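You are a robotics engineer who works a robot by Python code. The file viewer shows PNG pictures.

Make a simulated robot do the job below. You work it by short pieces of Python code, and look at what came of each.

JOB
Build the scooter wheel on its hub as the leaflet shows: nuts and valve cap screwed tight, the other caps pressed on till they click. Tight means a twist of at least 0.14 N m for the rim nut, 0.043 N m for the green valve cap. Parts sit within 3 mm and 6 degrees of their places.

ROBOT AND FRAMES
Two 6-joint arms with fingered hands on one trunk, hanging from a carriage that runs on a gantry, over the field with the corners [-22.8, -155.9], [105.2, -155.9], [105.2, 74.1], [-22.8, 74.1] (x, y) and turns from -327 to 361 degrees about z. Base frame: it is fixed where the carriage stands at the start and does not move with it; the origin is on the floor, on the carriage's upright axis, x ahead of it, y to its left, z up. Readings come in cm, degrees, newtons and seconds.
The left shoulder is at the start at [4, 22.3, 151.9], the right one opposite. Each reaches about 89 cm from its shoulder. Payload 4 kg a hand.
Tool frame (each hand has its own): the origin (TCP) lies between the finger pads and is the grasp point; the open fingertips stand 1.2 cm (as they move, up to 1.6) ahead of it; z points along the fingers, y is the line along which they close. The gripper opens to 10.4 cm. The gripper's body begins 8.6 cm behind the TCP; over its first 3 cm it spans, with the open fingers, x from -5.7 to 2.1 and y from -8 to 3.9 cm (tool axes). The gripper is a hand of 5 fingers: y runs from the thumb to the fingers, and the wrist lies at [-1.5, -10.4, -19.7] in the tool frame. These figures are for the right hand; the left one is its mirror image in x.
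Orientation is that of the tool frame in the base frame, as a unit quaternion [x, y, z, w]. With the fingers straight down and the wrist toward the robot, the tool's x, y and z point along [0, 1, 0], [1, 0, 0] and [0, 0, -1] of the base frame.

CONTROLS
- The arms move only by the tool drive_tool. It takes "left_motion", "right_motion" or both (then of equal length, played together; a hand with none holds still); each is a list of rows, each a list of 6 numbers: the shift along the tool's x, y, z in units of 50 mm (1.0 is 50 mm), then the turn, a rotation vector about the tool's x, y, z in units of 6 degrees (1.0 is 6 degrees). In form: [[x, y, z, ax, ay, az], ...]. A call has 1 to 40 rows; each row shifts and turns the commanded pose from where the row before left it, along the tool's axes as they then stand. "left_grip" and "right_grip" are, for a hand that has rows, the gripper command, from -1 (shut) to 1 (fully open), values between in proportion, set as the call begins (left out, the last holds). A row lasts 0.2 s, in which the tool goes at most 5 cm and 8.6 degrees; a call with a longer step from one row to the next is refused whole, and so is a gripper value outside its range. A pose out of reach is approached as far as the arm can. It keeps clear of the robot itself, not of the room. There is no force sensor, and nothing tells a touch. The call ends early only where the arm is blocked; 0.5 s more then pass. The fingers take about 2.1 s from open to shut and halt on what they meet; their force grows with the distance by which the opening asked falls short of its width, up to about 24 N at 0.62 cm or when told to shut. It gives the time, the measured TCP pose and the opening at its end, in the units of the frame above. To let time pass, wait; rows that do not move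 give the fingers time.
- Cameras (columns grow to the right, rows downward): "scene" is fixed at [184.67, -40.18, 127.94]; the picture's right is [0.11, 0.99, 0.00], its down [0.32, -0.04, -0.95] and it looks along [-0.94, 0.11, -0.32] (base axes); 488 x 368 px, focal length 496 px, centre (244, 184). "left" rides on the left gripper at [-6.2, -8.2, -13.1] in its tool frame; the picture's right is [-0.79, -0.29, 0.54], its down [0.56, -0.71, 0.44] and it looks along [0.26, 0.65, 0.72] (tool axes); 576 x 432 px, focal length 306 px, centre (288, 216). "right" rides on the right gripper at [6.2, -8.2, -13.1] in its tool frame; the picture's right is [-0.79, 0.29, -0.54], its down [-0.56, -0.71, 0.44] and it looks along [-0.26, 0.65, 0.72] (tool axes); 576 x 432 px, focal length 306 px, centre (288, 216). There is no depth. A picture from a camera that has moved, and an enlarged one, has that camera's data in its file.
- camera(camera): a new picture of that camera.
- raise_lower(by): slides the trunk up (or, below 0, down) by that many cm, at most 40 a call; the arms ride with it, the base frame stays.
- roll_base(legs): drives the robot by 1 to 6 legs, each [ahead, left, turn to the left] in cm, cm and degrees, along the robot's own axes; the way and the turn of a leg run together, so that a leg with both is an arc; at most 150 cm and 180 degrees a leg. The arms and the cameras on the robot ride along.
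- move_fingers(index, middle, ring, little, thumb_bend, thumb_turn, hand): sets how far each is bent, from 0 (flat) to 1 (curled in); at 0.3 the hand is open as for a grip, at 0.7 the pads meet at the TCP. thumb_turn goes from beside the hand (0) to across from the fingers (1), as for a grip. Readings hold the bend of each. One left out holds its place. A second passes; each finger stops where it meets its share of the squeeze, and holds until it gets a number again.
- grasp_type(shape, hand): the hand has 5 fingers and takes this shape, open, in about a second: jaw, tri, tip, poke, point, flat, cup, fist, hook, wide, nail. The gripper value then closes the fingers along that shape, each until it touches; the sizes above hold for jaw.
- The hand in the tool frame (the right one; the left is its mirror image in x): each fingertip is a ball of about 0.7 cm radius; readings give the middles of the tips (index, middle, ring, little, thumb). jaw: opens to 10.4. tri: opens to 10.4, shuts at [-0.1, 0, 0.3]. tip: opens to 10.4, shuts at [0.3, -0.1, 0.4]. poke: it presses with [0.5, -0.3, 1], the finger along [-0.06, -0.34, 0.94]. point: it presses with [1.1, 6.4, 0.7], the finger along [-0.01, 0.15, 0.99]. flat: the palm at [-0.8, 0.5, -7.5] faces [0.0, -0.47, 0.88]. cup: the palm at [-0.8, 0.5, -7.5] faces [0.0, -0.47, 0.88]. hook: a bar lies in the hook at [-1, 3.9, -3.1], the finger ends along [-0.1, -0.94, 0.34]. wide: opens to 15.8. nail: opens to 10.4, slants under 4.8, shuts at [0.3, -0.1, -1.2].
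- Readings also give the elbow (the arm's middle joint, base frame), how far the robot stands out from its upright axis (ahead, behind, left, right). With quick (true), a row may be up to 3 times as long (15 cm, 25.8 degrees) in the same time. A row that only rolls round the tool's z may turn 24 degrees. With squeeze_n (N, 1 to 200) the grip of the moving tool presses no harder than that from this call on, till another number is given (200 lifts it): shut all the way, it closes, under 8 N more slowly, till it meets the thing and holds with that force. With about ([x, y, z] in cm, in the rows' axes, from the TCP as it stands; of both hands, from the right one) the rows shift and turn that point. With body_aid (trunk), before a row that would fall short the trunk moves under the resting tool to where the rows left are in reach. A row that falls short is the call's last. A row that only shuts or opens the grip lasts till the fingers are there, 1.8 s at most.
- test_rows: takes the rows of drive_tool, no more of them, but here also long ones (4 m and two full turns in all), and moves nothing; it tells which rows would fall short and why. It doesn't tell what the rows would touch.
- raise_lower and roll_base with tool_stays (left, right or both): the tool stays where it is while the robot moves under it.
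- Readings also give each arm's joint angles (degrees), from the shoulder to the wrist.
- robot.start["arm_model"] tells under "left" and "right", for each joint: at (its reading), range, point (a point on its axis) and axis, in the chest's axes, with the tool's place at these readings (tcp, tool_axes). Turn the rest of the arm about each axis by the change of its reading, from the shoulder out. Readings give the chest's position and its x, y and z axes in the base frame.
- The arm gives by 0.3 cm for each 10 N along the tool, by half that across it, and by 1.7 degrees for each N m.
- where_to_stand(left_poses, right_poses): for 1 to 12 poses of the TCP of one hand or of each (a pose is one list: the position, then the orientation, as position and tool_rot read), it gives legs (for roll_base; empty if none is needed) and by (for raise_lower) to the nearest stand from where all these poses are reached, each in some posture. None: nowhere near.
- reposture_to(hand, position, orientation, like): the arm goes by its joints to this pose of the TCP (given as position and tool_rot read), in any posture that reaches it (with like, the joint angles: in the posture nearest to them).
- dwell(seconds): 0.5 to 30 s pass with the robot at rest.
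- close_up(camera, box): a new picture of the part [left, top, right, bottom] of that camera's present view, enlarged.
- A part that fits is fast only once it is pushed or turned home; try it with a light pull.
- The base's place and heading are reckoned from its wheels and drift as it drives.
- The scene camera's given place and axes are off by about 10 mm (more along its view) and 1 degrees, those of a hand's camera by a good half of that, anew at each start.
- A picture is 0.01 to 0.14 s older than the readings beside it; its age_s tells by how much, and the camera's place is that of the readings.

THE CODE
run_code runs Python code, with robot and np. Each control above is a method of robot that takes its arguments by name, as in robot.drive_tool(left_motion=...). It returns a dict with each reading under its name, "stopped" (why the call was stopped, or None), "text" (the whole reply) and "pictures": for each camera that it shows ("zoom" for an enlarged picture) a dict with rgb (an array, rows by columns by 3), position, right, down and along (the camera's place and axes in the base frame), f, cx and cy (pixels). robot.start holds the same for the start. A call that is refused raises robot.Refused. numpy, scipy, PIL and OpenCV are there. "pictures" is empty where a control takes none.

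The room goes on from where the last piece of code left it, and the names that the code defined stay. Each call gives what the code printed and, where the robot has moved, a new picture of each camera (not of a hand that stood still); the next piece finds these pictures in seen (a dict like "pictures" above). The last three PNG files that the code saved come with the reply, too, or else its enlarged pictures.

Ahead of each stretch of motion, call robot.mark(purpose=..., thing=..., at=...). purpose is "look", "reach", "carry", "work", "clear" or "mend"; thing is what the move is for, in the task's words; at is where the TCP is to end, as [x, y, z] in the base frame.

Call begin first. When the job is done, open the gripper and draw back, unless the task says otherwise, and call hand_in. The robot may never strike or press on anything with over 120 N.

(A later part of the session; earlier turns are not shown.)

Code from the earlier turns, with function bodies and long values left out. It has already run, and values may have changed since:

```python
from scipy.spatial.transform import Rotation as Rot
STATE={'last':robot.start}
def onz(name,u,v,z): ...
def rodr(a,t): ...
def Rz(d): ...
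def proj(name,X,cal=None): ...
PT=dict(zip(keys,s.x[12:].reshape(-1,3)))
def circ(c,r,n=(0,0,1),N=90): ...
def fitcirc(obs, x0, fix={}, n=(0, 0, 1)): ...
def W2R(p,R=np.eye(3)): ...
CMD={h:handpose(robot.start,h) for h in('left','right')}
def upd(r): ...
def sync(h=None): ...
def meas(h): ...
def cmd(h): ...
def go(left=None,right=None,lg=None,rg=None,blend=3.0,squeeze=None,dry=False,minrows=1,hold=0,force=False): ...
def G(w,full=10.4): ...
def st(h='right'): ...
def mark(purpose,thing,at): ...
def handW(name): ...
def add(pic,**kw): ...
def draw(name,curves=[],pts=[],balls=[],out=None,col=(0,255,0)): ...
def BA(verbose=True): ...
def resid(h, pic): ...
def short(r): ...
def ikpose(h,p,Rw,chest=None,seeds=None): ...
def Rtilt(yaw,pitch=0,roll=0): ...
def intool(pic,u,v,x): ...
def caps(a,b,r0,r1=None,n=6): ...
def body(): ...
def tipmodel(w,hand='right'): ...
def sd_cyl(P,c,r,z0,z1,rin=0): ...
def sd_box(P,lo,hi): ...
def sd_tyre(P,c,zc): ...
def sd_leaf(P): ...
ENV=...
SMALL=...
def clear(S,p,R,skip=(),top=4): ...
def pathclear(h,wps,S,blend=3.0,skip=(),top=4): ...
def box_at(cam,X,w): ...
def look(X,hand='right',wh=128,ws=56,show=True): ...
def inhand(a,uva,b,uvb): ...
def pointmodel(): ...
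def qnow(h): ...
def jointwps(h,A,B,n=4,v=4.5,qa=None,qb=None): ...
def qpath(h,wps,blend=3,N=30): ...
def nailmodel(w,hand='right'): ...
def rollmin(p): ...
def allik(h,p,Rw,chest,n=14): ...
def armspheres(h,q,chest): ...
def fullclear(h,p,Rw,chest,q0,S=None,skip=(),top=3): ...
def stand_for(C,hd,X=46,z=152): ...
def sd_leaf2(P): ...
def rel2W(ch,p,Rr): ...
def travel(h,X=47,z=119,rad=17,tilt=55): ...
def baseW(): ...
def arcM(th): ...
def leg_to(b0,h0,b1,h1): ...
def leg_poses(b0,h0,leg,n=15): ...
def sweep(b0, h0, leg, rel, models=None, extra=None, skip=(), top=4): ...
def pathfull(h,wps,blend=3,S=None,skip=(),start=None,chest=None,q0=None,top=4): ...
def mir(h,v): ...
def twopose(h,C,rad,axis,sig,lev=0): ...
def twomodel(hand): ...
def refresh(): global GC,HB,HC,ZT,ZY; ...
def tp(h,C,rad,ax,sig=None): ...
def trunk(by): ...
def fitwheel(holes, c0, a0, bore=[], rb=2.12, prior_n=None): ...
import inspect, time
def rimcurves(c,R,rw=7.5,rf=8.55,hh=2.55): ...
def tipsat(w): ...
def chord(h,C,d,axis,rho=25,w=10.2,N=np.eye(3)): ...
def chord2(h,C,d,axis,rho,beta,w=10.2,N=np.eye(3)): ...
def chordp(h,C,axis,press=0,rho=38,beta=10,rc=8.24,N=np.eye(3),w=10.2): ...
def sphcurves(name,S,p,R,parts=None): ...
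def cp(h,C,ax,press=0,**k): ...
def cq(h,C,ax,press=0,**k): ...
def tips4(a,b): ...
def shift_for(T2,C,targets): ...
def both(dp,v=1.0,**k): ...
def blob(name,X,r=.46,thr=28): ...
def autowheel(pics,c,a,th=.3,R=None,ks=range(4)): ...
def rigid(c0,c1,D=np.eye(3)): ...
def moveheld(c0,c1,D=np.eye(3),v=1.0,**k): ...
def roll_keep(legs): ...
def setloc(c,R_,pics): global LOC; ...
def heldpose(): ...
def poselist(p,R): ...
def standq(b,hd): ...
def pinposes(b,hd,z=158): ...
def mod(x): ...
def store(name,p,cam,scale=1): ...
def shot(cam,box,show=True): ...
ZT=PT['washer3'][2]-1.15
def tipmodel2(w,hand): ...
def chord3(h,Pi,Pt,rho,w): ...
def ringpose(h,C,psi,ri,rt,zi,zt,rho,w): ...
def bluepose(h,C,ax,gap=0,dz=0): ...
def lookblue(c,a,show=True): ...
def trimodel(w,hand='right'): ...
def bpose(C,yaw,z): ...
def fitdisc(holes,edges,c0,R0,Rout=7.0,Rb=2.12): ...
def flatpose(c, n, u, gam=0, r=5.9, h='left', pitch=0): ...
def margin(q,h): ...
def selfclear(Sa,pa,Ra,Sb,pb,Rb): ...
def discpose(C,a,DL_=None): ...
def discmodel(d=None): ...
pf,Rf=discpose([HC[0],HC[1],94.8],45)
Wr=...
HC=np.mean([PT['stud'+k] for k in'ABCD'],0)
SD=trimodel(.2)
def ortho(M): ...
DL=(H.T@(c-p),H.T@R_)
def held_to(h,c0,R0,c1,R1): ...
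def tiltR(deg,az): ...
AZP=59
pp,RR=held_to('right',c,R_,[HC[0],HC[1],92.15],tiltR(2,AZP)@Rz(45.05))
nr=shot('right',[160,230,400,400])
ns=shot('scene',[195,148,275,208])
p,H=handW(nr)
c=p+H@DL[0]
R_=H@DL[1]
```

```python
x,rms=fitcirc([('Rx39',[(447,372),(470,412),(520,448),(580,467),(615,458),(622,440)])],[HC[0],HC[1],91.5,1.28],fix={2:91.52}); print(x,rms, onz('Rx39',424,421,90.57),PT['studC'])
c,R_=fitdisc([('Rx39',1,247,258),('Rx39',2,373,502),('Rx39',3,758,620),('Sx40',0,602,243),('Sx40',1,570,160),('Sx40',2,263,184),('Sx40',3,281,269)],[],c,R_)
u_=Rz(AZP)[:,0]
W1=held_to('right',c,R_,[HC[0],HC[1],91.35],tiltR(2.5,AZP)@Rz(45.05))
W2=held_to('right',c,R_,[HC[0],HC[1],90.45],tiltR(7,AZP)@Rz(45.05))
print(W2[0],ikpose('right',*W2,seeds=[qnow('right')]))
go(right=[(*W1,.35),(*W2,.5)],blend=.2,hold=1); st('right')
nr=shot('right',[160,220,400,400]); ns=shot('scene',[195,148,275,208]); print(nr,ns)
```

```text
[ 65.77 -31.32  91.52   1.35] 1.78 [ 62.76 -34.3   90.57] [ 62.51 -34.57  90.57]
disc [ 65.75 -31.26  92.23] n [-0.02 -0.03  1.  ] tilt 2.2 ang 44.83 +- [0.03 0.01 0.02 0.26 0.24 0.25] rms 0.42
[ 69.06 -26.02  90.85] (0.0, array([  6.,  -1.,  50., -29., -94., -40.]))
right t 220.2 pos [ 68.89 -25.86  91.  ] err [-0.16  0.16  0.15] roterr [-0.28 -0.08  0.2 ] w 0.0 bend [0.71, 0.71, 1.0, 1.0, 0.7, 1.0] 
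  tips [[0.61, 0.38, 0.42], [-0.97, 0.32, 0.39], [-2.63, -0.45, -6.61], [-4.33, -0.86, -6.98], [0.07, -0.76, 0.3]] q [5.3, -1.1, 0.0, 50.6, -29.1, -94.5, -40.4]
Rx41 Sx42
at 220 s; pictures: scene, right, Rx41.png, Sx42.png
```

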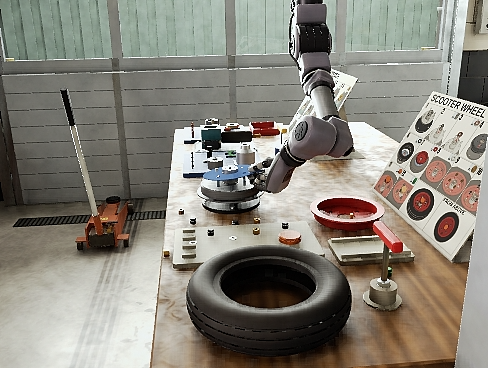

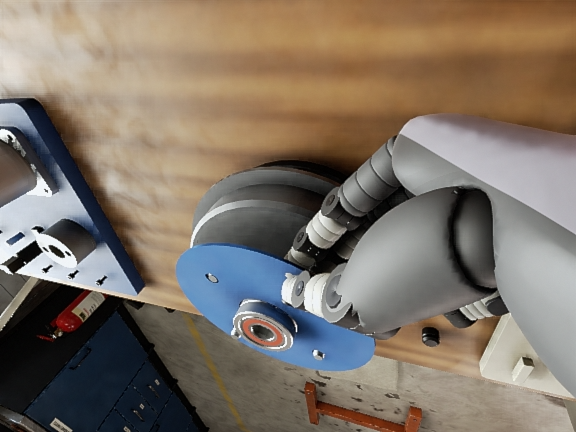

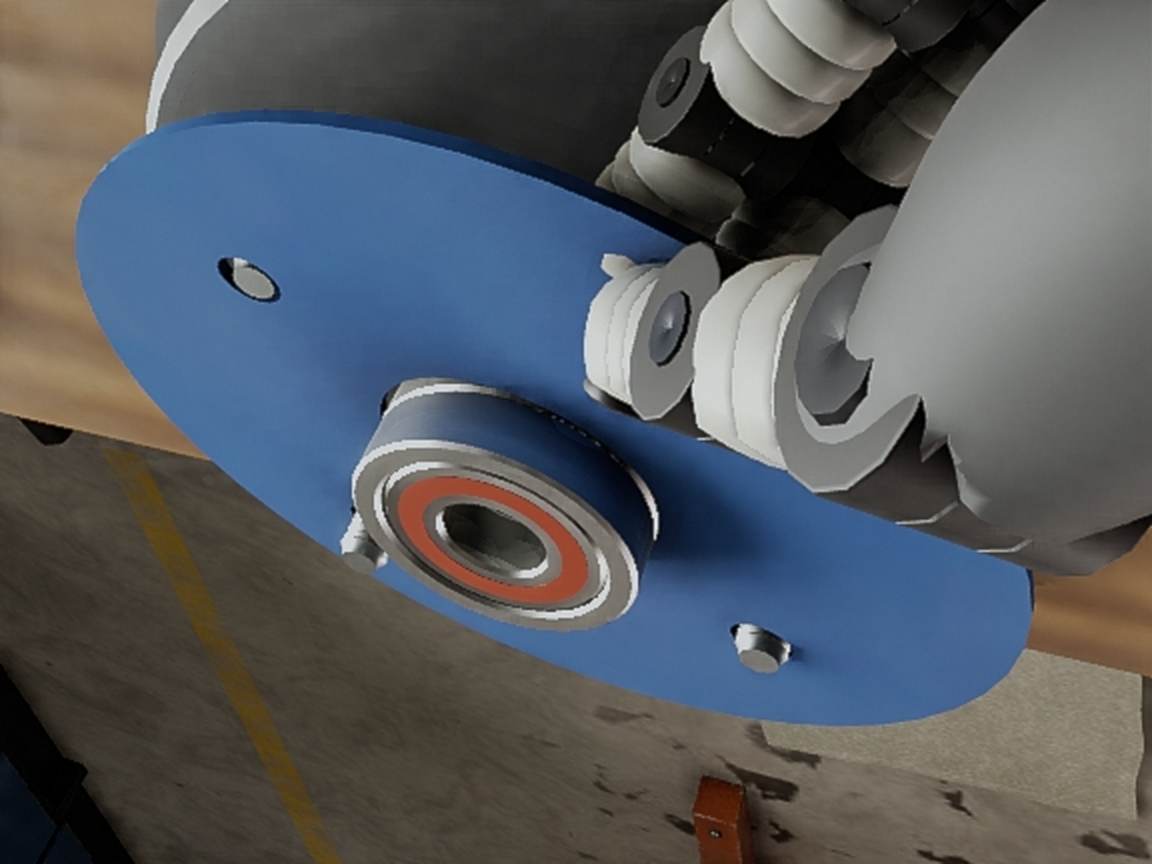

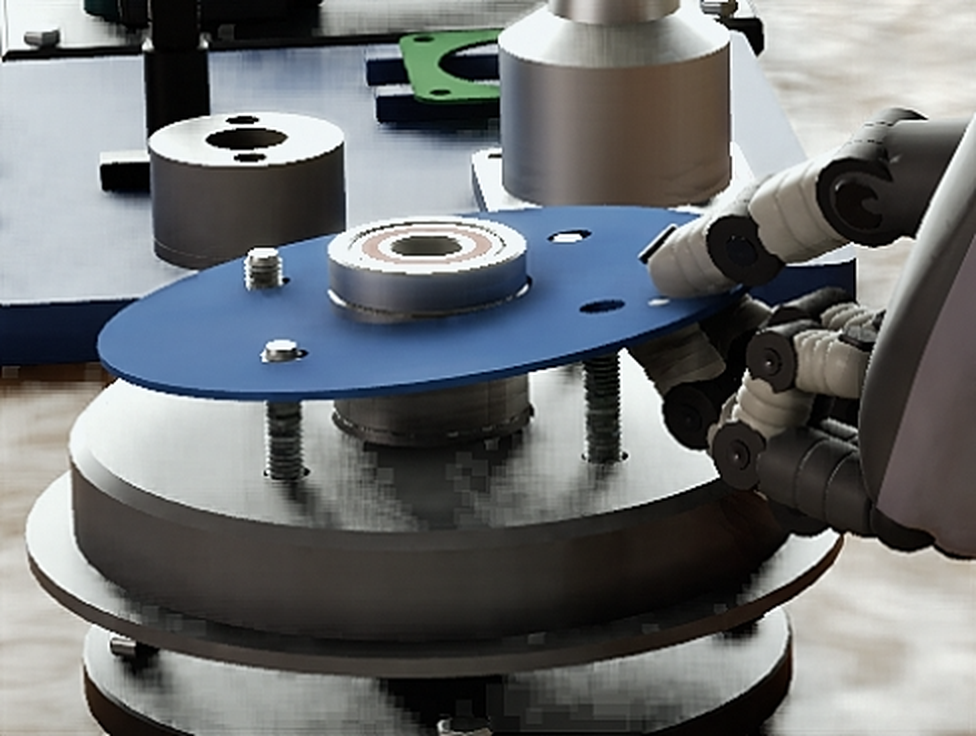

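```python
p,R=cmd('right'); mark('clear','blue disc',p+4.5*u_+[0,0,1])
go(right=[(p+.5*u_+[0,0,.35],R,.5),(p+2.5*u_+[0,0,.3],R,.8),(p+4.5*u_+[0,0,1.2],R,1.2)],rg=G(1.4),blend=.5); st('right')
nr=shot('right',[160,160,400,380]); ns=shot('scene',[195,152,275,212]); print(nr,ns)
```

```text
right t 221.9 pos [ 71.38 -22.17  92.12] err [ 0.   -0.    0.07] roterr [-0.32  0.04 -0.05] w 1.57 bend [0.66, 0.65, 0.95, 0.96, 0.64, 1.0] 
  tips [[0.72, 1.45, 0.33], [-1.0, 1.34, 0.47], [-2.64, -0.73, -5.62], [-4.19, -0.98, -6.17], [0.02, -1.48, 0.23]] q [8.3, -4.9, 0.0, 49.0, -31.9, -97.2, -38.9]
Rx43 Sx44
at 222 s; pictures: scene, right, Rx43.png, Sx44.png
```

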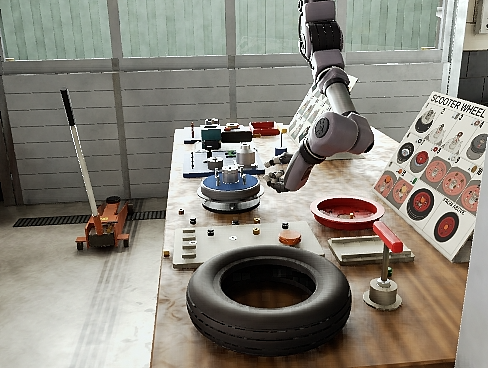

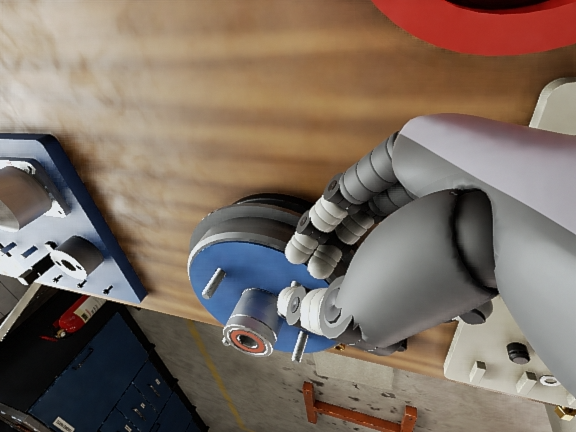

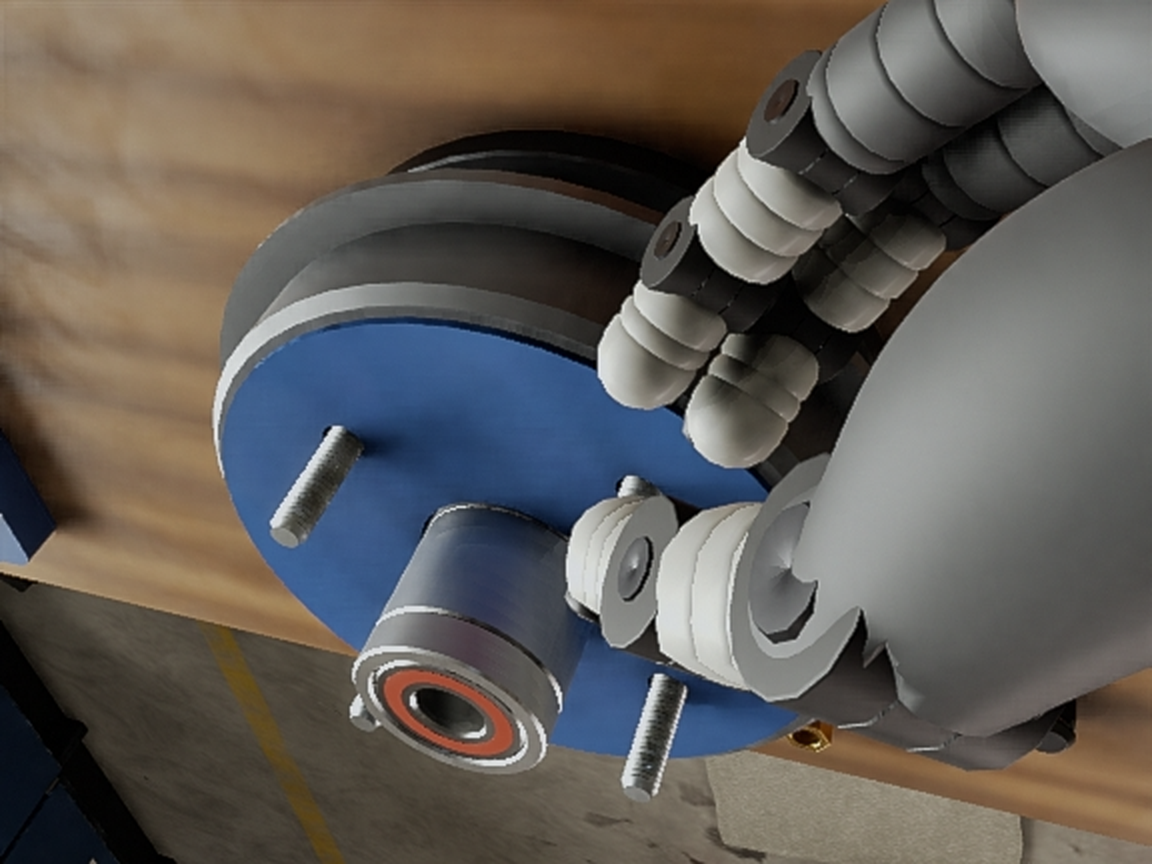

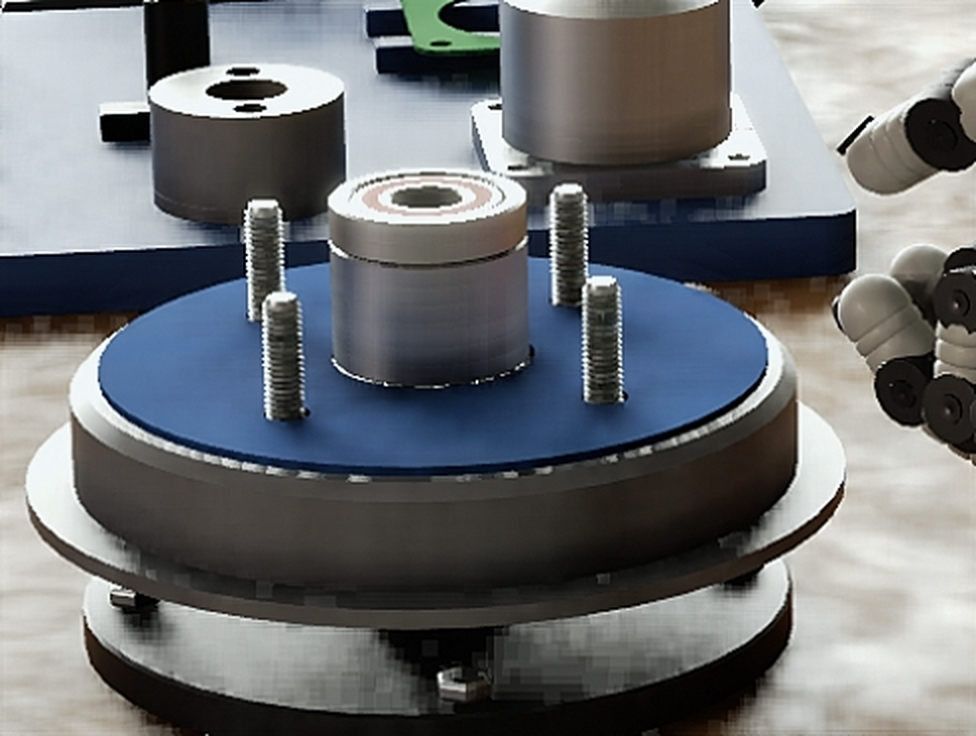

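```python
ENV['blue']=lambda P:sd_cyl(P,HC[:2],7.0,87.88,88.08)
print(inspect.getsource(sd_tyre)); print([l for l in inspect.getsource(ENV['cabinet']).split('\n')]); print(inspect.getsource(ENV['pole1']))
ns=shot('scene',[175,235,365,368],False); TC=np.array([115.8,-29.3,85.0])
def tyrecurves(c,n=(0,0,1)):
    n=np.array(n,float); return [circ(c+dz*n,r,n,181) for r,dz in((13.1,0),(7.65,2.35),(7.65,-2.35),(7.65,1.6),(10.3,3.0))]
draw(ns,tyrecurves(TC)); print(ns)
n2=shot('scene',[350,215,430,320])
```

```text
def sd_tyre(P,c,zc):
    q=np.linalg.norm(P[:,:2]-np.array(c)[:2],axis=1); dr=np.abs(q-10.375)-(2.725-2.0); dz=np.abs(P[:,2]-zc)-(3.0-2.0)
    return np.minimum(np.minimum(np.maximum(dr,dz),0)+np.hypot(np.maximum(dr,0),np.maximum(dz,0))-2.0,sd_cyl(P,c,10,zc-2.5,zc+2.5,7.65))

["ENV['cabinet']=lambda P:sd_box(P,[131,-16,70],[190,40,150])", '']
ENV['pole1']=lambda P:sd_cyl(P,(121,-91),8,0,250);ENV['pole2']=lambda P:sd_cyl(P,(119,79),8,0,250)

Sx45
at 222 s; pictures: Sx45.png, Sx46.png
```

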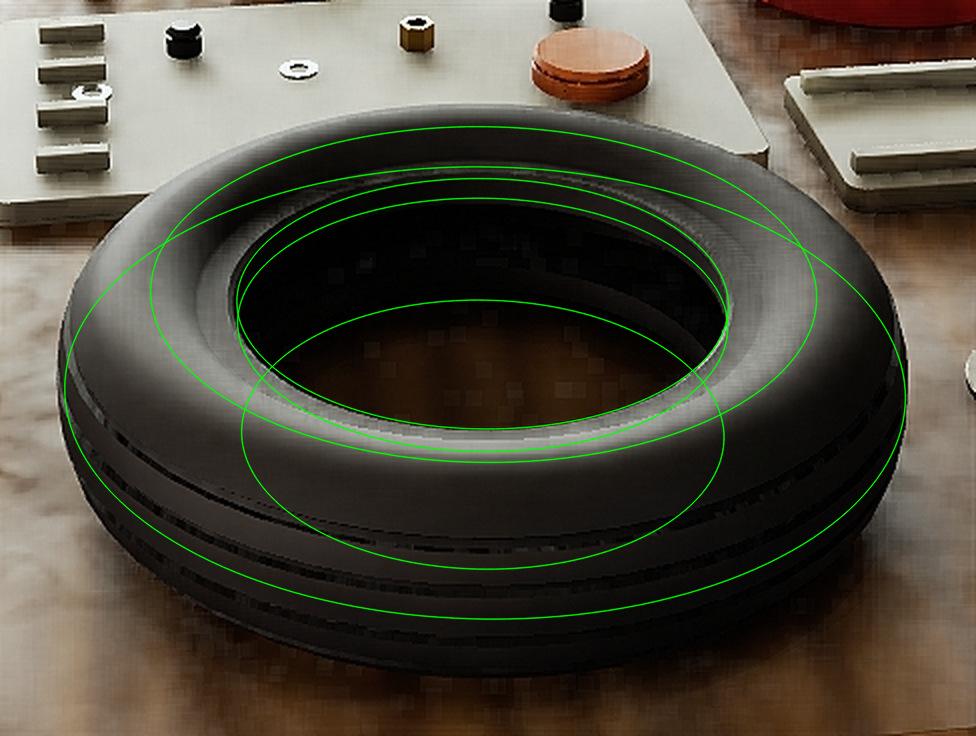

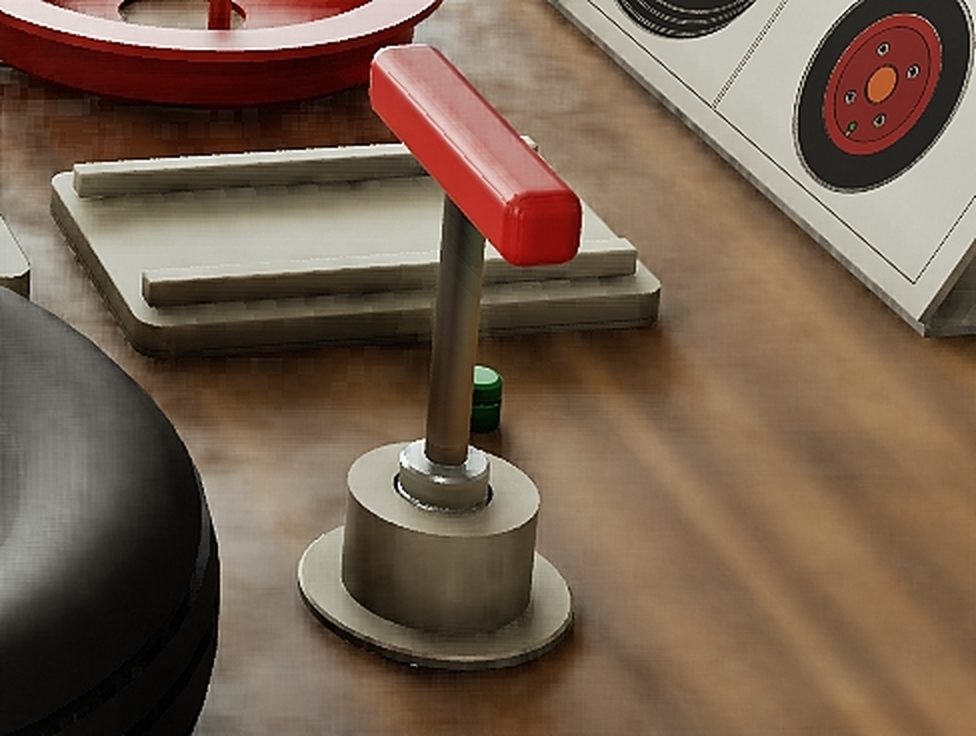

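```python
def radpose(h,C,az,r,z,pitch=-8,roll=0):
    R=Rtilt(az+180,pitch,roll if h=='right' else -roll); return np.r_[np.array(C[:2])+r*Rz(az)[:2,0],z]-R@np.array([0,0,.35]),R
ENV['wrench']=lambda P:np.minimum(np.minimum(sd_box(P,[110.5,-11.0,92],[119.8,-8.8,94.5]),sd_cyl(P,(115.2,-9.9),.6,ZT,93)),np.minimum(sd_cyl(P,(115.2,-9.9),2.1,ZT,85.5),sd_cyl(P,(115.2,-9.9),3,ZT,82.4)))
TT={h:trimodel(7.0,h) for h in('left','right')}
for h,azs in(('left',(100,110,120,130,140)),('right',(-40,-50,-60,-70,-80))):
    for az in azs: print(h,az,clear(TT[h],*radpose(h,TC,az,10.4,85.6),skip=('tyre','table'),top=2),clear(TT[h],*radpose(h,HC,az,10.4,88.6),skip=('tyre','table','grey','blue','flange'),top=2))
for b,hd in(((72,-42),16),((70,-40),20),((75,-42),20),((68,-40),12)):
  for z in(154.8,):
    for azl,azr in((120,-60),(125,-60),(115,-65)):
        o=[]
        for h,az in(('left',azl),('right',azr)):
            for zz in(85.6,97):
                e,q=ikpose(h,*radpose(h,TC,az,10.4,zz),chest=[*b,z,hd],seeds=[[15,0,60,40,-60,-100],[15,0,60,0,-60,-60]]); o.append((float(e),q.astype(int).tolist()))
        print(b,hd,z,azl,azr,o)
```

```text
left 100 [(0.46, 'wrist', 'wrench'), (1.67, 'palm', 'wrench')] [(1.72, 'index', 'studs'), (3.18, 'middle', 'studs')]
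left 110 [(0.49, 'wrist', 'wrench'), (1.77, 'palm', 'wrench')] [(1.03, 'index', 'studs'), (2.38, 'middle', 'studs')]
left 120 [(1.43, 'wrist', 'wrench'), (2.19, 'palm', 'wrench')] [(0.54, 'index', 'studs'), (1.61, 'middle', 'studs')]
left 130 [(3.67, 'palm', 'wrench'), (3.75, 'wrist', 'wrench')] [(0.5, 'index', 'studs'), (0.93, 'middle', 'studs')]
left 140 [(5.09, 'thumb', 'tray'), (5.87, 'palm', 'wrench')] [(0.51, 'middle', 'studs'), (0.92, 'index', 'studs')]
right -40 [(14.87, 'curl', 'cabinet'), (15.32, 'palm', 'cabinet')] [(0.5, 'index', 'studs'), (0.92, 'middle', 'studs')]
right -50 [(16.49, 'curl', 'cabinet'), (17.11, 'palm', 'cabinet')] [(0.5, 'middle', 'studs'), (0.93, 'index', 'studs')]
right -60 [(18.12, 'curl', 'cabinet'), (18.61, 'index', 'tray')] [(0.54, 'middle', 'studs'), (1.61, 'index', 'studs')]
right -70 [(17.55, 'index', 'tray'), (19.4, 'middle', 'tray')] [(1.02, 'middle', 'studs'), (2.38, 'index', 'studs')]
right -80 [(16.45, 'index', 'tray'), (18.39, 'middle', 'tray')] [(1.72, 'middle', 'studs'), (3.18, 'index', 'studs')]
(72, -42) 16 154.8 120 -60 [(0.0, [14, -3, 56, 45, -64, -94]), (0.0, [5, -5, 88, 39, -82, -78]), (3.53, [33, -4, 30, 40, -76, -115]), (0.0, [28, -5, 56, 40, -94, -102])]
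(72, -42) 16 154.8 125 -60 [(0.0, [9, -4, 61, 44, -62, -89]), (0.0, [2, -6, 92, 37, -79, -74]), (3.53, [33, -4, 30, 40, -76, -115]), (0.0, [28, -5, 56, 40, -94, -102])]
(72, -42) 16 154.8 115 -65 [(0.0, [19, -3, 48, 46, -66, -99]), (0.0, [9, -4, 84, 40, -85, -81]), (2.33, [32, -3, 30, 42, -73, -113]), (0.0, [23, -4, 64, 41, -93, -97])]
(70, -40) 20 154.8 120 -60 [(0.0, [21, -8, 43, 42, -61, -97]), (0.0, [10, -12, 80, 32, -82, -81]), (3.45, [33, 1, 30, 45, -77, -116]), (0.0, [27, 2, 58, 46, -94, -101])]
(70, -40) 20 154.8 125 -60 [(0.0, [16, -9, 51, 40, -60, -92]), (0.0, [7, -13, 85, 30, -80, -77]), (3.45, [33, 1, 30, 45, -77, -116]), (0.0, [27, 2, 58, 46, -94, -101])]
(70, -40) 20 154.8 115 -65 [(0.0, [29, -8, 30, 45, -61, -105]), (0.0, [14, -11, 76, 34, -85, -84]), (2.23, [32, 2, 31, 47, -74, -114]), (0.0, [22, 2, 65, 47, -93, -96])]
(75, -42) 20 154.8 120 -60 [(0.0, [11, -6, 59, 43, -67, -96]), (0.0, [3, -8, 90, 36, -85, -81]), (0.82, [29, -2, 32, 44, -75, -116]), (0.0, [18, -2, 72, 42, -96, -97])]
(75, -42) 20 154.8 125 -60 [(0.0, [7, -6, 64, 42, -64, -91]), (0.0, [0, -9, 94, 34, -82, -77]), (0.82, [29, -2, 32, 44, -75, -116]), (0.0, [18, -2, 72, 42, -96, -97])]
(75, -42) 20 154.8 115 -65 [(0.0, [16, -5, 53, 43, -69, -100]), (0.0, [6, -8, 86, 37, -88, -84]), (0.0, [29, -1, 31, 47, -72, -115]), (0.0, [14, -2, 78, 43, -94, -92])]
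(68, -40) 12 154.8 120 -60 [(0.0, [18, -3, 50, 47, -60, -93]), (0.0, [8, -5, 84, 38, -79, -75]), (6.57, [35, -5, 30, 37, -77, -115]), (0.17, [47, -5, 21, 40, -83, -114])]
(68, -40) 12 154.8 125 -60 [(0.0, [13, -4, 56, 45, -58, -88]), (0.0, [5, -6, 88, 36, -76, -71]), (6.57, [35, -5, 30, 37, -77, -115]), (0.17, [47, -5, 21, 40, -83, -114])]
(68, -40) 12 154.8 115 -65 [(0.0, [24, -2, 40, 48, -62, -99]), (0.0, [12, -4, 80, 40, -82, -79]), (5.37, [34, -4, 30, 39, -75, -113]), (0.0, [37, -5, 41, 40, -88, -105])]
at 222 s; pictures: none, as the robot has not moved
```

```python
import inspect,time
print(st())
```

```text
right t 221.9 pos [ 71.38 -22.17  92.12] err [ 0.   -0.    0.07] roterr [-0.32  0.04 -0.05] w 1.57 bend [0.66, 0.65, 0.95, 0.96, 0.64, 1.0] 
  tips [[0.72, 1.45, 0.33], [-1.0, 1.34, 0.47], [-2.64, -0.73, -5.62], [-4.19, -0.98, -6.17], [0.02, -1.48, 0.23]] q [8.3, -4.9, 0.0, 49.0, -31.9, -97.2, -38.9]
None
at 222 s; pictures: none, as the robot has not moved
```

```python
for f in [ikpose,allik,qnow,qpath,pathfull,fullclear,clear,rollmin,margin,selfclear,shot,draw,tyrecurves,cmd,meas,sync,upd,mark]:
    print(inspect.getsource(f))
print(ENV); print(SMALL)
print(shot('scene'))
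```

```text
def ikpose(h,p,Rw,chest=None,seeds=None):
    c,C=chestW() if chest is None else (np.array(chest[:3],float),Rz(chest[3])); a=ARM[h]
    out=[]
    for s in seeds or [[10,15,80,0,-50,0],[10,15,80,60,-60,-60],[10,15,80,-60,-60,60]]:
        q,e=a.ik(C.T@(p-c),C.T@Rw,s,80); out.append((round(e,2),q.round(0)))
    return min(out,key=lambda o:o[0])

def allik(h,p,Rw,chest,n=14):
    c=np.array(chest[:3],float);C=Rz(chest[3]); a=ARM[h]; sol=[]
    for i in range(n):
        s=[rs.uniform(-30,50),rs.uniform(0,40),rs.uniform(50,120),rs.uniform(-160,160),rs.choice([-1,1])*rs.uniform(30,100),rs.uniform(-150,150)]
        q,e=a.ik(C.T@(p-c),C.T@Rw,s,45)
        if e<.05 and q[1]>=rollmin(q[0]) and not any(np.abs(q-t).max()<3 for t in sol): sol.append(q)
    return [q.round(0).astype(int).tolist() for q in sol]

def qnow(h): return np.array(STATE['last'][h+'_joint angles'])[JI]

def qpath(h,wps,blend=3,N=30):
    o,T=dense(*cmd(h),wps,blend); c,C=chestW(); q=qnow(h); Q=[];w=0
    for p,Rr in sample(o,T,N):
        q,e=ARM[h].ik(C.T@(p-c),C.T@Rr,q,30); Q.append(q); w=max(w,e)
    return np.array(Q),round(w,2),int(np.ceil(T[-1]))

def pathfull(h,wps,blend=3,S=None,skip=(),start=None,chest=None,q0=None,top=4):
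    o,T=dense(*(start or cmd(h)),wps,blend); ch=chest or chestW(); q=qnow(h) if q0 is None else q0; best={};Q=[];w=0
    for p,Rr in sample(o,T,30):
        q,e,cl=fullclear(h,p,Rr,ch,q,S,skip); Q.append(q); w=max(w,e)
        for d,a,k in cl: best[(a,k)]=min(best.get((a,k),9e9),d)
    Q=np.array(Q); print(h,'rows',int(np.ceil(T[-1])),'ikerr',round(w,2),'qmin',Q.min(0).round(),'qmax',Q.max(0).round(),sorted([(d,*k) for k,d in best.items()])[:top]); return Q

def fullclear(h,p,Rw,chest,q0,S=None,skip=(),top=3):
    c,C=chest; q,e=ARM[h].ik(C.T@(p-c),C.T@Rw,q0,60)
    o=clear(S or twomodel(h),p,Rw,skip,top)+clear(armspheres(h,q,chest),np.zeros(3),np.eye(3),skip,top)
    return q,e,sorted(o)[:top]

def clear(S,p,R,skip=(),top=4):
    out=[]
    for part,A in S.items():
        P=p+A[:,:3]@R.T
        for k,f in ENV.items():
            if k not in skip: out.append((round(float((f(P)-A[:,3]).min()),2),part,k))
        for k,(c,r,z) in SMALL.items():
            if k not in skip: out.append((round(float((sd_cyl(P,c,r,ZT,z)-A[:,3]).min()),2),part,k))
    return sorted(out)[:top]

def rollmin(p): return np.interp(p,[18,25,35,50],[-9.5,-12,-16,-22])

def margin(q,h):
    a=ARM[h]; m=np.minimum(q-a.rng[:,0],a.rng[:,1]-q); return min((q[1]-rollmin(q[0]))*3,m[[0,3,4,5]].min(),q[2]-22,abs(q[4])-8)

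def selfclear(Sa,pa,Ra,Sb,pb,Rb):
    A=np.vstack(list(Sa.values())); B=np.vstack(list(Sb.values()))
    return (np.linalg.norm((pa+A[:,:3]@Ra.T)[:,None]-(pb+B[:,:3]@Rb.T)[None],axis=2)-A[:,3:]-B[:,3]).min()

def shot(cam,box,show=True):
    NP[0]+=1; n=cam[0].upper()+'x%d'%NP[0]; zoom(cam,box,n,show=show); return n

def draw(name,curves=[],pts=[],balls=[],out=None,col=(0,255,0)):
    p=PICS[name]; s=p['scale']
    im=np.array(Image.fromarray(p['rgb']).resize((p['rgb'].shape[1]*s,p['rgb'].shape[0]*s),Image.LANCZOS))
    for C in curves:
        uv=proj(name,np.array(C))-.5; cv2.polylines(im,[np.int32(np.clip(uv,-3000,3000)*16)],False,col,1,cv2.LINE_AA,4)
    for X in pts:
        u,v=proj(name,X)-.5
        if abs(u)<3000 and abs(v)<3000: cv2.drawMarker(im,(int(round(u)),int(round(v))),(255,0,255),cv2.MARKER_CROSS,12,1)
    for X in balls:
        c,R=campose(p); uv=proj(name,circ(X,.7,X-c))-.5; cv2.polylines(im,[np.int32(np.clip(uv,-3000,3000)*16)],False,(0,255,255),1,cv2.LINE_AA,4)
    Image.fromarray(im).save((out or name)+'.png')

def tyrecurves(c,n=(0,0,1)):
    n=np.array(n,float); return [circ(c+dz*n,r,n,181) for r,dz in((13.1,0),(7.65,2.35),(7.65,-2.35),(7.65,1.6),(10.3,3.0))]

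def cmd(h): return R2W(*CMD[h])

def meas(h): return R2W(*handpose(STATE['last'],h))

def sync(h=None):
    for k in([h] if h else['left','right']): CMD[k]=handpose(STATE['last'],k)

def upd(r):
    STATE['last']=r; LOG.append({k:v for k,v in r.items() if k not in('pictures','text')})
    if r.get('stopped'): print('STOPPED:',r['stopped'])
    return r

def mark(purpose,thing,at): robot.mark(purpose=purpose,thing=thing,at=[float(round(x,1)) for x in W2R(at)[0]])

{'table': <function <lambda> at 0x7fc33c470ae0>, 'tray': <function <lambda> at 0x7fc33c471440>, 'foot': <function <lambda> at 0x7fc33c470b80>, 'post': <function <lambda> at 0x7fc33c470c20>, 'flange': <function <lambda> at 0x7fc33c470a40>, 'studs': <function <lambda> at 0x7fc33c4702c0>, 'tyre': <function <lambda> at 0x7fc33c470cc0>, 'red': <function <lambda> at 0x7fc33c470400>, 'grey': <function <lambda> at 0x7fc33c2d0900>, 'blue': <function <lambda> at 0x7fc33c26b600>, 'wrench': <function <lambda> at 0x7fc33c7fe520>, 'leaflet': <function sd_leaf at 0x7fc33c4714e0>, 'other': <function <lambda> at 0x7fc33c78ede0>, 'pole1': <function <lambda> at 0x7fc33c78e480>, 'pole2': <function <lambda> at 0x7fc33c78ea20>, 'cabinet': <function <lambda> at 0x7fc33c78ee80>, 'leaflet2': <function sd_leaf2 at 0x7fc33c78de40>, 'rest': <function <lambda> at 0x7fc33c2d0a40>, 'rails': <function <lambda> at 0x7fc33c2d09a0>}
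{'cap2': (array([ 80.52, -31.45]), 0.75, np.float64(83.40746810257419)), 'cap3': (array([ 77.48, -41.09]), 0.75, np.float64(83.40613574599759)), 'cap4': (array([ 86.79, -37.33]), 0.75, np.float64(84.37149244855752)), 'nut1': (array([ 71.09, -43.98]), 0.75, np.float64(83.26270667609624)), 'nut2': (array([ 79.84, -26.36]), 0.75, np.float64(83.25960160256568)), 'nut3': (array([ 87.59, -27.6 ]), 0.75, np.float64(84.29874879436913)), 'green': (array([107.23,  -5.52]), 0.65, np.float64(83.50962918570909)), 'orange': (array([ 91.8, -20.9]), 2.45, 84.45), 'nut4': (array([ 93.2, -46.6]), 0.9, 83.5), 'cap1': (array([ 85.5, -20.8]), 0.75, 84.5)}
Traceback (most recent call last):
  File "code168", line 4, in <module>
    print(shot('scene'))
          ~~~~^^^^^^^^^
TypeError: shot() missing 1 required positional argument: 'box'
at 222 s; pictures: none, as the robot has not moved
```

```python
print(shot('scene',[0,0,488,368]))
print(shot('scene',[150,180,400,368]))
```

```text
Sx47
Sx48
at 222 s; pictures: Sx47.png, Sx48.png
```

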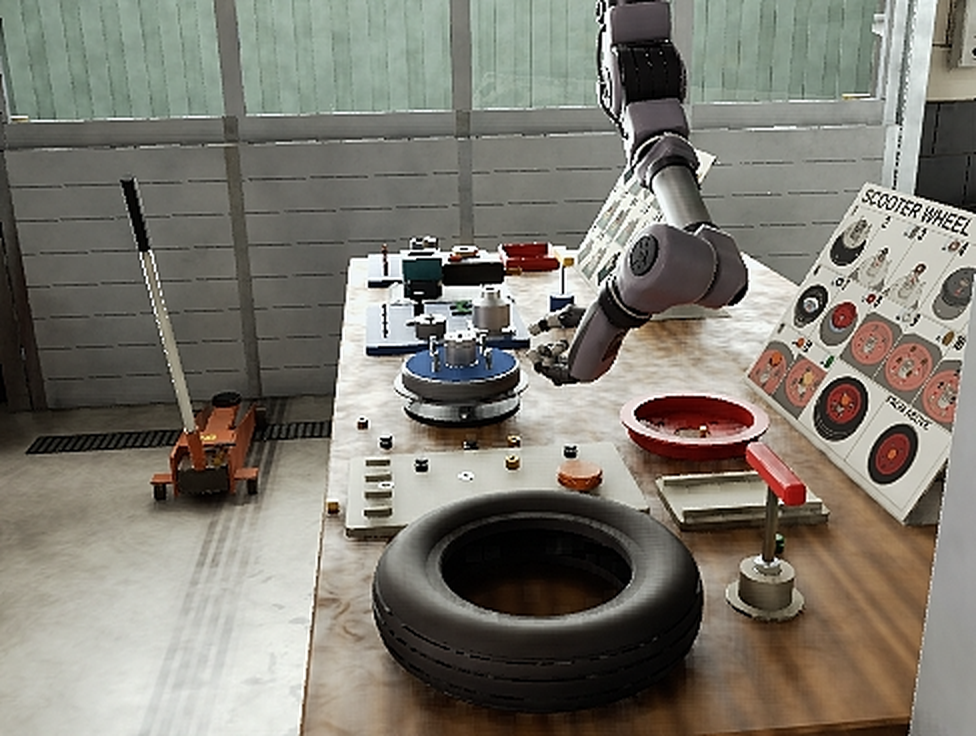

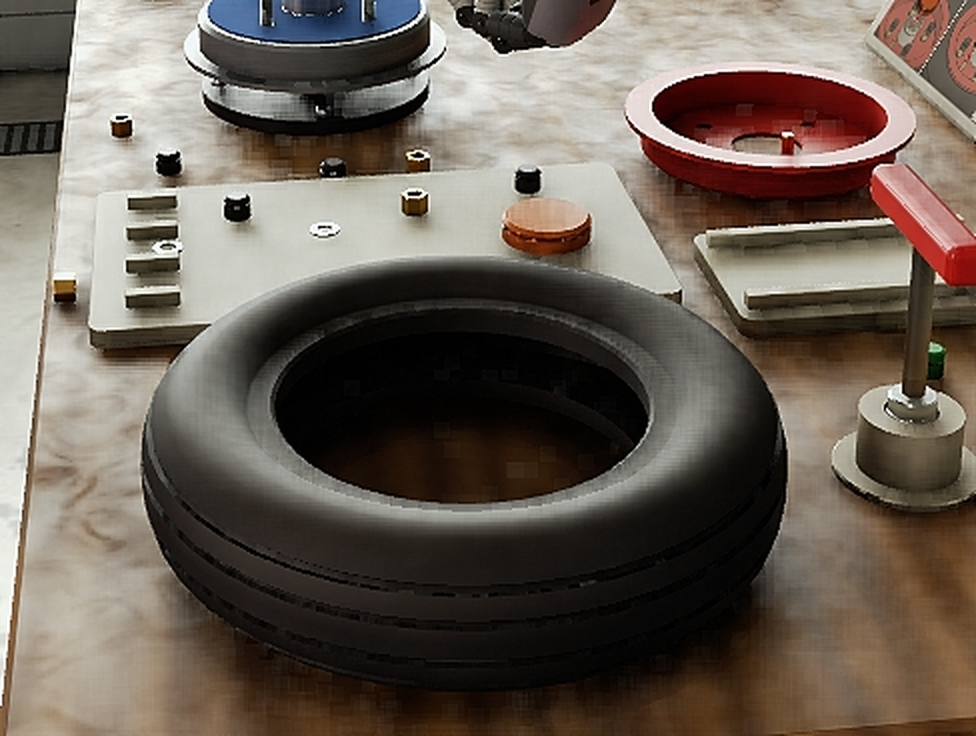

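```python
print(TC, baseW(), STATE['last']['trunk travel left (down, up)'])
SM={h:trimodel(7.5,h) for h in('left','right')}
res=[]
for bx,by in((76,-42),(78,-41),(74,-43)):
  for hd in(16,22):
    for cz in(154.8,151):
      for azl,azr in((122,-58),(128,-52),(125,-65)):
        row=[];ok=True
        for h,az in(('left',azl),('right',azr)):
            for z in(85.8,100):
                p,Rr=radpose(h,TC,az,10.4,z,-8)
                e,q=ikpose(h,p,Rr,(bx,by,cz,hd),seeds=[[20,10,60,0,-50,0],[20,10,60,60,-60,-60],[20,10,60,-60,-60,60]])
                row.append((e,round(margin(q,h)),q.astype(int).tolist()))
        res.append((min(r[1] for r in row) if max(r[0] for r in row)<.05 else -99,bx,by,hd,cz,azl,azr,row))
res.sort(key=lambda r:-r[0])
for r in res[:12]: print(r)
print([ (r[0],)+r[1:7] for r in res if r[4]>154])
```

```text
[115.8 -29.3  85. ] (array([ 47.98,  12.28, 154.78]), np.float64(0.02271750644807723)) [-72.1, 7.9]
(8, 76, -42, 16, 151, 125, -65, [(0.0, 16, [-1, -4, 82, 42, -70, -83]), (0.0, 8, [-5, -7, 111, 36, -90, -67]), (0.0, 17, [21, -5, 52, 40, -82, -106]), (0.0, 8, [14, -7, 89, 39, -106, -87])])
(8, 78, -41, 16, 154.8, 125, -65, [(0.0, 16, [-2, -4, 75, 44, -64, -88]), (0.0, 8, [-9, -7, 108, 36, -85, -71]), (0.0, 20, [22, -4, 42, 42, -76, -112]), (0.0, 8, [10, -7, 87, 39, -102, -91])])
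(8, 74, -43, 16, 151, 125, -65, [(0.0, 20, [2, -3, 78, 42, -69, -83]), (0.0, 14, [-1, -5, 108, 37, -90, -66]), (0.0, 20, [28, -5, 42, 41, -79, -108]), (0.0, 8, [18, -7, 84, 39, -104, -87])])
(6, 76, -42, 16, 151, 122, -58, [(0.0, 20, [1, -3, 80, 42, -72, -85]), (0.0, 10, [-3, -6, 110, 38, -92, -69]), (0.0, 15, [30, -6, 37, 39, -82, -114]), (0.0, 6, [19, -8, 82, 39, -109, -92])])
(4, 78, -41, 16, 151, 122, -58, [(0.0, 16, [-3, -4, 84, 42, -72, -85]), (0.0, 8, [-7, -7, 113, 36, -93, -69]), (0.0, 16, [23, -6, 49, 38, -86, -111]), (0.0, 4, [15, -8, 88, 39, -110, -92])])
(4, 78, -41, 16, 151, 125, -65, [(0.0, 14, [-5, -5, 86, 41, -70, -83]), (0.0, 4, [-9, -8, 115, 35, -91, -68]), (0.0, 14, [16, -5, 60, 40, -85, -104]), (0.0, 8, [10, -7, 95, 39, -107, -86])])
(3, 76, -42, 16, 154.8, 125, -65, [(0.0, 20, [2, -3, 71, 44, -64, -88]), (0.0, 10, [-5, -6, 105, 37, -85, -71]), (0.0, 3, [32, -4, 25, 44, -70, -117]), (0.0, 8, [14, -7, 82, 39, -100, -91])])
(2, 78, -41, 16, 151, 128, -52, [(0.0, 14, [-7, -5, 88, 40, -68, -81]), (0.0, 2, [-10, -9, 116, 33, -89, -67]), (0.0, 14, [30, -6, 36, 37, -85, -118]), (0.0, 3, [19, -9, 82, 37, -112, -97])])
(-4, 74, -43, 22, 154.8, 125, -65, [(0.0, 8, [11, -7, 60, 41, -65, -93]), (0.0, -4, [3, -11, 96, 33, -88, -76]), (0.0, 7, [30, 0, 29, 48, -71, -115]), (0.0, 18, [14, 0, 83, 45, -97, -87])])
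(-4, 74, -43, 22, 151, 122, -58, [(0.0, 8, [9, -7, 69, 39, -73, -89]), (0.0, -4, [5, -11, 101, 33, -95, -74]), (0.0, 18, [29, -1, 40, 44, -81, -112]), (0.0, 9, [18, -1, 84, 45, -106, -88])])
(-8, 76, -42, 22, 154.8, 125, -65, [(0.0, 8, [6, -7, 65, 40, -66, -92]), (0.0, -8, [-1, -12, 100, 32, -88, -76]), (0.0, 22, [21, 0, 44, 47, -75, -110]), (0.0, 17, [10, 0, 89, 45, -98, -86])])
(-8, 78, -41, 22, 154.8, 122, -58, [(0.0, 4, [4, -8, 67, 40, -68, -94]), (0.0, -8, [-3, -12, 102, 32, -91, -79]), (0.0, 19, [23, 0, 41, 45, -78, -115]), (0.0, 12, [11, -1, 87, 45, -103, -91])])
[(8, 78, -41, 16, 154.8, 125, -65), (3, 76, -42, 16, 154.8, 125, -65), (-4, 74, -43, 22, 154.8, 125, -65), (-8, 76, -42, 22, 154.8, 125, -65), (-8, 78, -41, 22, 154.8, 122, -58), (-10, 78, -41, 22, 154.8, 125, -65), (-99, 76, -42, 16, 154.8, 122, -58), (-99, 76, -42, 16, 154.8, 128, -52), (-99, 76, -42, 22, 154.8, 122, -58), (-99, 76, -42, 22, 154.8, 128, -52), (-99, 78, -41, 16, 154.8, 122, -58), (-99, 78, -41, 16, 154.8, 128, -52), (-99, 78, -41, 22, 154.8, 128, -52), (-99, 74, -43, 16, 154.8, 122, -58), (-99, 74, -43, 16, 154.8, 128, -52), (-99, 74, -43, 16, 154.8, 125, -65), (-99, 74, -43, 22, 154.8, 122, -58), (-99, 74, -43, 22, 154.8, 128, -52)]
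at 222 s; pictures: none, as the robot has not moved
```

```python
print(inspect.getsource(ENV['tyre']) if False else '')
bT=np.array([78.5,-41.5,154.78]); hT=16
for pitch in(-8,-12,-15):
  for azl,azr in((125,-61),(127,-59)):
    out=[]
    for h,az in(('left',azl),('right',azr)):
        for z in(85.5,98):
            p,Rr=radpose(h,TC,az,10.3,z,pitch)
            e,q=ikpose(h,p,Rr,(*bT,hT),seeds=[[20,10,60,60,-60,-60]])
            out.append((h[0],z,e,round(margin(q,h)),q.astype(int).tolist()))
        p,Rr=radpose(h,TC,az,10.3,85.5,pitch)
        print(pitch,h,az,clear(trimodel(8,h),p,Rr,(),5), 'tips',[(p+Rr@t).round(1)[2] for t in tipsat(5.5)])
    print('   ',out)
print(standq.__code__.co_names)
bN,hN=baseW(); print(standq(bT,hT))
```

```text
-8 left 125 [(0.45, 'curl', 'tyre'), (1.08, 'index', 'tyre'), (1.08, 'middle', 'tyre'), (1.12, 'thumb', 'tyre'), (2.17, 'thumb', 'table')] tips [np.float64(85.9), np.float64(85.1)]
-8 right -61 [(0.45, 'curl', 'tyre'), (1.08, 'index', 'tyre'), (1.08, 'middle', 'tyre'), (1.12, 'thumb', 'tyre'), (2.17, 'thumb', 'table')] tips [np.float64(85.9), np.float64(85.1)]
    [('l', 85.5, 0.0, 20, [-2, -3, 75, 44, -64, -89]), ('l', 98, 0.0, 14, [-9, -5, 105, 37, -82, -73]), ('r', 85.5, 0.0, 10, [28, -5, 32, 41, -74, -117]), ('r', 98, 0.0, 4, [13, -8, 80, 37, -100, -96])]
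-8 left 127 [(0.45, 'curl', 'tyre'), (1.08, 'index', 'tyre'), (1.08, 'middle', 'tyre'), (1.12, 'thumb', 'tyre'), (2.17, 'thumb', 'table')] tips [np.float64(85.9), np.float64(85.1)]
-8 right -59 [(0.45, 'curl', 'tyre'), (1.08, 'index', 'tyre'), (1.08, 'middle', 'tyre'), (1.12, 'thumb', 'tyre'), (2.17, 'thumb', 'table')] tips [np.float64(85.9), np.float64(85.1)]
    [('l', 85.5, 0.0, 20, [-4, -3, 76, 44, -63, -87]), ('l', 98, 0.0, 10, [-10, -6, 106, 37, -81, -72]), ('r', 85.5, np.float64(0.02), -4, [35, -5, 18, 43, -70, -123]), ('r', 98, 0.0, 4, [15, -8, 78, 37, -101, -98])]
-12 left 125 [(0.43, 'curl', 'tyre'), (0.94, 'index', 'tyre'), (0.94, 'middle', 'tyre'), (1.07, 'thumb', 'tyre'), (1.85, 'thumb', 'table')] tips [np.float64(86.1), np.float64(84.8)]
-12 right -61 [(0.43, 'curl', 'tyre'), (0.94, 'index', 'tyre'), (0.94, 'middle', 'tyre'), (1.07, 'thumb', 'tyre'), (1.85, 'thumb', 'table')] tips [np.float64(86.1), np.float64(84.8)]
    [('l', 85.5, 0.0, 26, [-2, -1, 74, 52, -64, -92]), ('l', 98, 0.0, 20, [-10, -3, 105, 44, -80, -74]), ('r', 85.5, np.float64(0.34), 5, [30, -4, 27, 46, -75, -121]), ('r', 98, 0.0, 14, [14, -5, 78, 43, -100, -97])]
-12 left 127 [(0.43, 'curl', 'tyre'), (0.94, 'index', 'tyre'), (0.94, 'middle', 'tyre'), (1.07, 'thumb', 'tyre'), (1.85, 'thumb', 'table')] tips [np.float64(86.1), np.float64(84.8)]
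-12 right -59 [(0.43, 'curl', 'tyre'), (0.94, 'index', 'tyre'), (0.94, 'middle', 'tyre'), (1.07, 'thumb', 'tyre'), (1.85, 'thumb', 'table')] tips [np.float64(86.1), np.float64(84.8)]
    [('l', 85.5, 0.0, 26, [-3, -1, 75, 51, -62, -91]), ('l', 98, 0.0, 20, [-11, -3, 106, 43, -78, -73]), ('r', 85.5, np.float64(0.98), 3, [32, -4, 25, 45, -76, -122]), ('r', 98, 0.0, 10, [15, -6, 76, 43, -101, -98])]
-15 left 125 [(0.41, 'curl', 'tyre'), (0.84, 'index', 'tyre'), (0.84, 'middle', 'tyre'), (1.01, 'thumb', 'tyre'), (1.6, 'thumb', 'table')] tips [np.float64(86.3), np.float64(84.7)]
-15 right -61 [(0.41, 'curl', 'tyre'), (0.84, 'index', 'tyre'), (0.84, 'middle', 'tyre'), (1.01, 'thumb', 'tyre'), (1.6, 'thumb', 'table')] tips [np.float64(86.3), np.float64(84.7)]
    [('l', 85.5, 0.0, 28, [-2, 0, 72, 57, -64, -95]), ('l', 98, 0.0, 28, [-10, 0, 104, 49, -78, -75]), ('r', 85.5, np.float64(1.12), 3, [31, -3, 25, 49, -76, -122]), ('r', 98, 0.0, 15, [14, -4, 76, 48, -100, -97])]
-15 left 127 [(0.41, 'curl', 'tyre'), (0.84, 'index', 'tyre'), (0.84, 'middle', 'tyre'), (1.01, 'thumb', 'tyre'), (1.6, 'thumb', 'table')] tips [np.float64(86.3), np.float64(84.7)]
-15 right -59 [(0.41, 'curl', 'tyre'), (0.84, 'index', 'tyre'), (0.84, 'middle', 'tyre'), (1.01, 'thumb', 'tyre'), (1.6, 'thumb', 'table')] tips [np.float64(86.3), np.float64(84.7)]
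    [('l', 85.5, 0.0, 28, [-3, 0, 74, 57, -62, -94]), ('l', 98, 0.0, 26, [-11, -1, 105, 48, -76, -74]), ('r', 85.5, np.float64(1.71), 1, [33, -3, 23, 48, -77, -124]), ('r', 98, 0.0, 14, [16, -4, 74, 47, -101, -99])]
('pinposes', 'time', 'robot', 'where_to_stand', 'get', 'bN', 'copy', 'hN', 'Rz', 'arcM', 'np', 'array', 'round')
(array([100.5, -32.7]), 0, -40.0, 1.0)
at 222 s; pictures: scene
```

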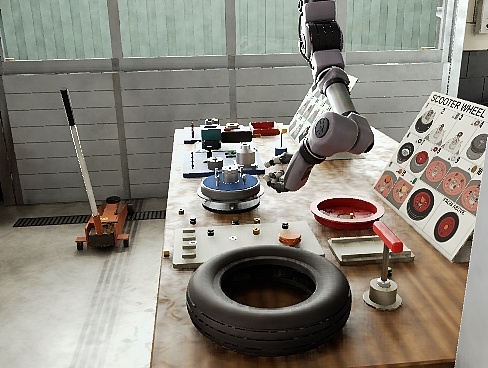

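```python
def PL(p,Rr):
    a,b=W2R(p,Rr); return [float(x) for x in np.r_[a,Rot.from_matrix(b).as_quat()]]
Lp=[PL(*radpose('left',TC,125,10.3,z,-10)) for z in(85.6,98)]; Rp=[PL(*radpose('right',TC,-62,10.3,z,-10)) for z in(85.6,98)]
r=robot.where_to_stand(left_poses=Lp,right_poses=Rp); print(r['text'])
```

```text
legs: [[45.0, -37.5, 0.0]]
by: -10.0
at 222 s; pictures: scene
```

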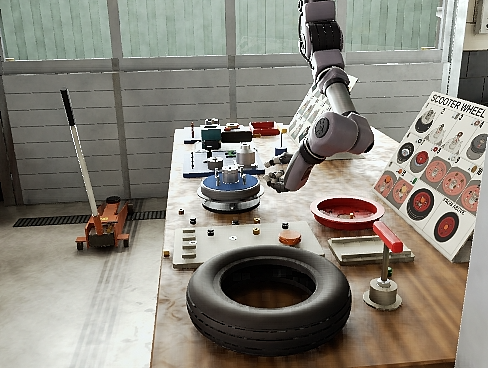

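```python
for b,hd in(((78,-42),0),((78,-42),15),((80,-41),15),((76,-42),20),((79,-40),15)):
    print(b,hd,standq(b,hd))
bT=np.array([79.,-41.3,154.78]); hT=16; AZL,AZR,PIT=125,-62,-10
b0,h0=baseW(); leg=leg_to(b0,h0,bT,hT); print(leg)
pR,RR=radpose('right',TC,AZR,10.3,99,PIT)
relp=Rz(hT).T@(pR-bT); relR=Rz(hT).T@RR; print(relp)
p1,R1=b0+Rz(h0)@relp,Rz(h0)@relR; print(p1)
pc,Rc=cmd('right')
Wr=[(pc+[2.5,2.5,3],Rc,3),(p1,R1,4)]
Q=pathfull('right',Wr,S=trimodel(6,'right'))
pl,Rl=cmd('left'); C0=Rz(h0)
rel={'right':(relp,relR,Q[-1]),'left':(C0.T@(pl-b0),C0.T@Rl,qnow('left'))}
print(sweep(b0,h0,leg,rel,{'right':trimodel(8,'right'),'left':tipmodel2(8,'left')},top=6))
```

```text
(78, -42) 0 (array([ 85.5, -40.2]), 0, -30.0, 0.8)
(78, -42) 15 (array([100.5, -32.7]), 0, -40.0, 0.9)
(80, -41) 15 (array([100.5, -32.7]), 0, -40.0, 1.0)
(76, -42) 20 (array([ 85.5, -32.7]), 30, -30.0, 0.9)
(79, -40) 15 (array([100.5, -32.7]), 0, -40.0, 1.5)
[23.33, -57.56, 15.98]
[ 40.84  -8.74 -55.44]
[88.82  3.55 99.35]
right rows 17 ikerr 0 qmin [   6.  -13.   49.  -33. -105.  -94.] qmax [ 12.  -5.  89.  41. -98. -39.] [(2.84, 'middle', 'grey'), (3.3, 'middle', 'blue'), (3.34, 'index', 'grey'), (6.06, 'index', 'red')]
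[(6.48, 'right', 'middle', 'leaflet'), (6.85, 'right', 'index', 'leaflet'), (8.79, 'left', 'index', 'leaflet'), (8.85, 'left', 'thumb', 'leaflet'), (9.02, 'right', 'middle', 'wrench'), (9.06, 'left', 'forearm', 'leaflet')]
at 222 s; pictures: scene
```

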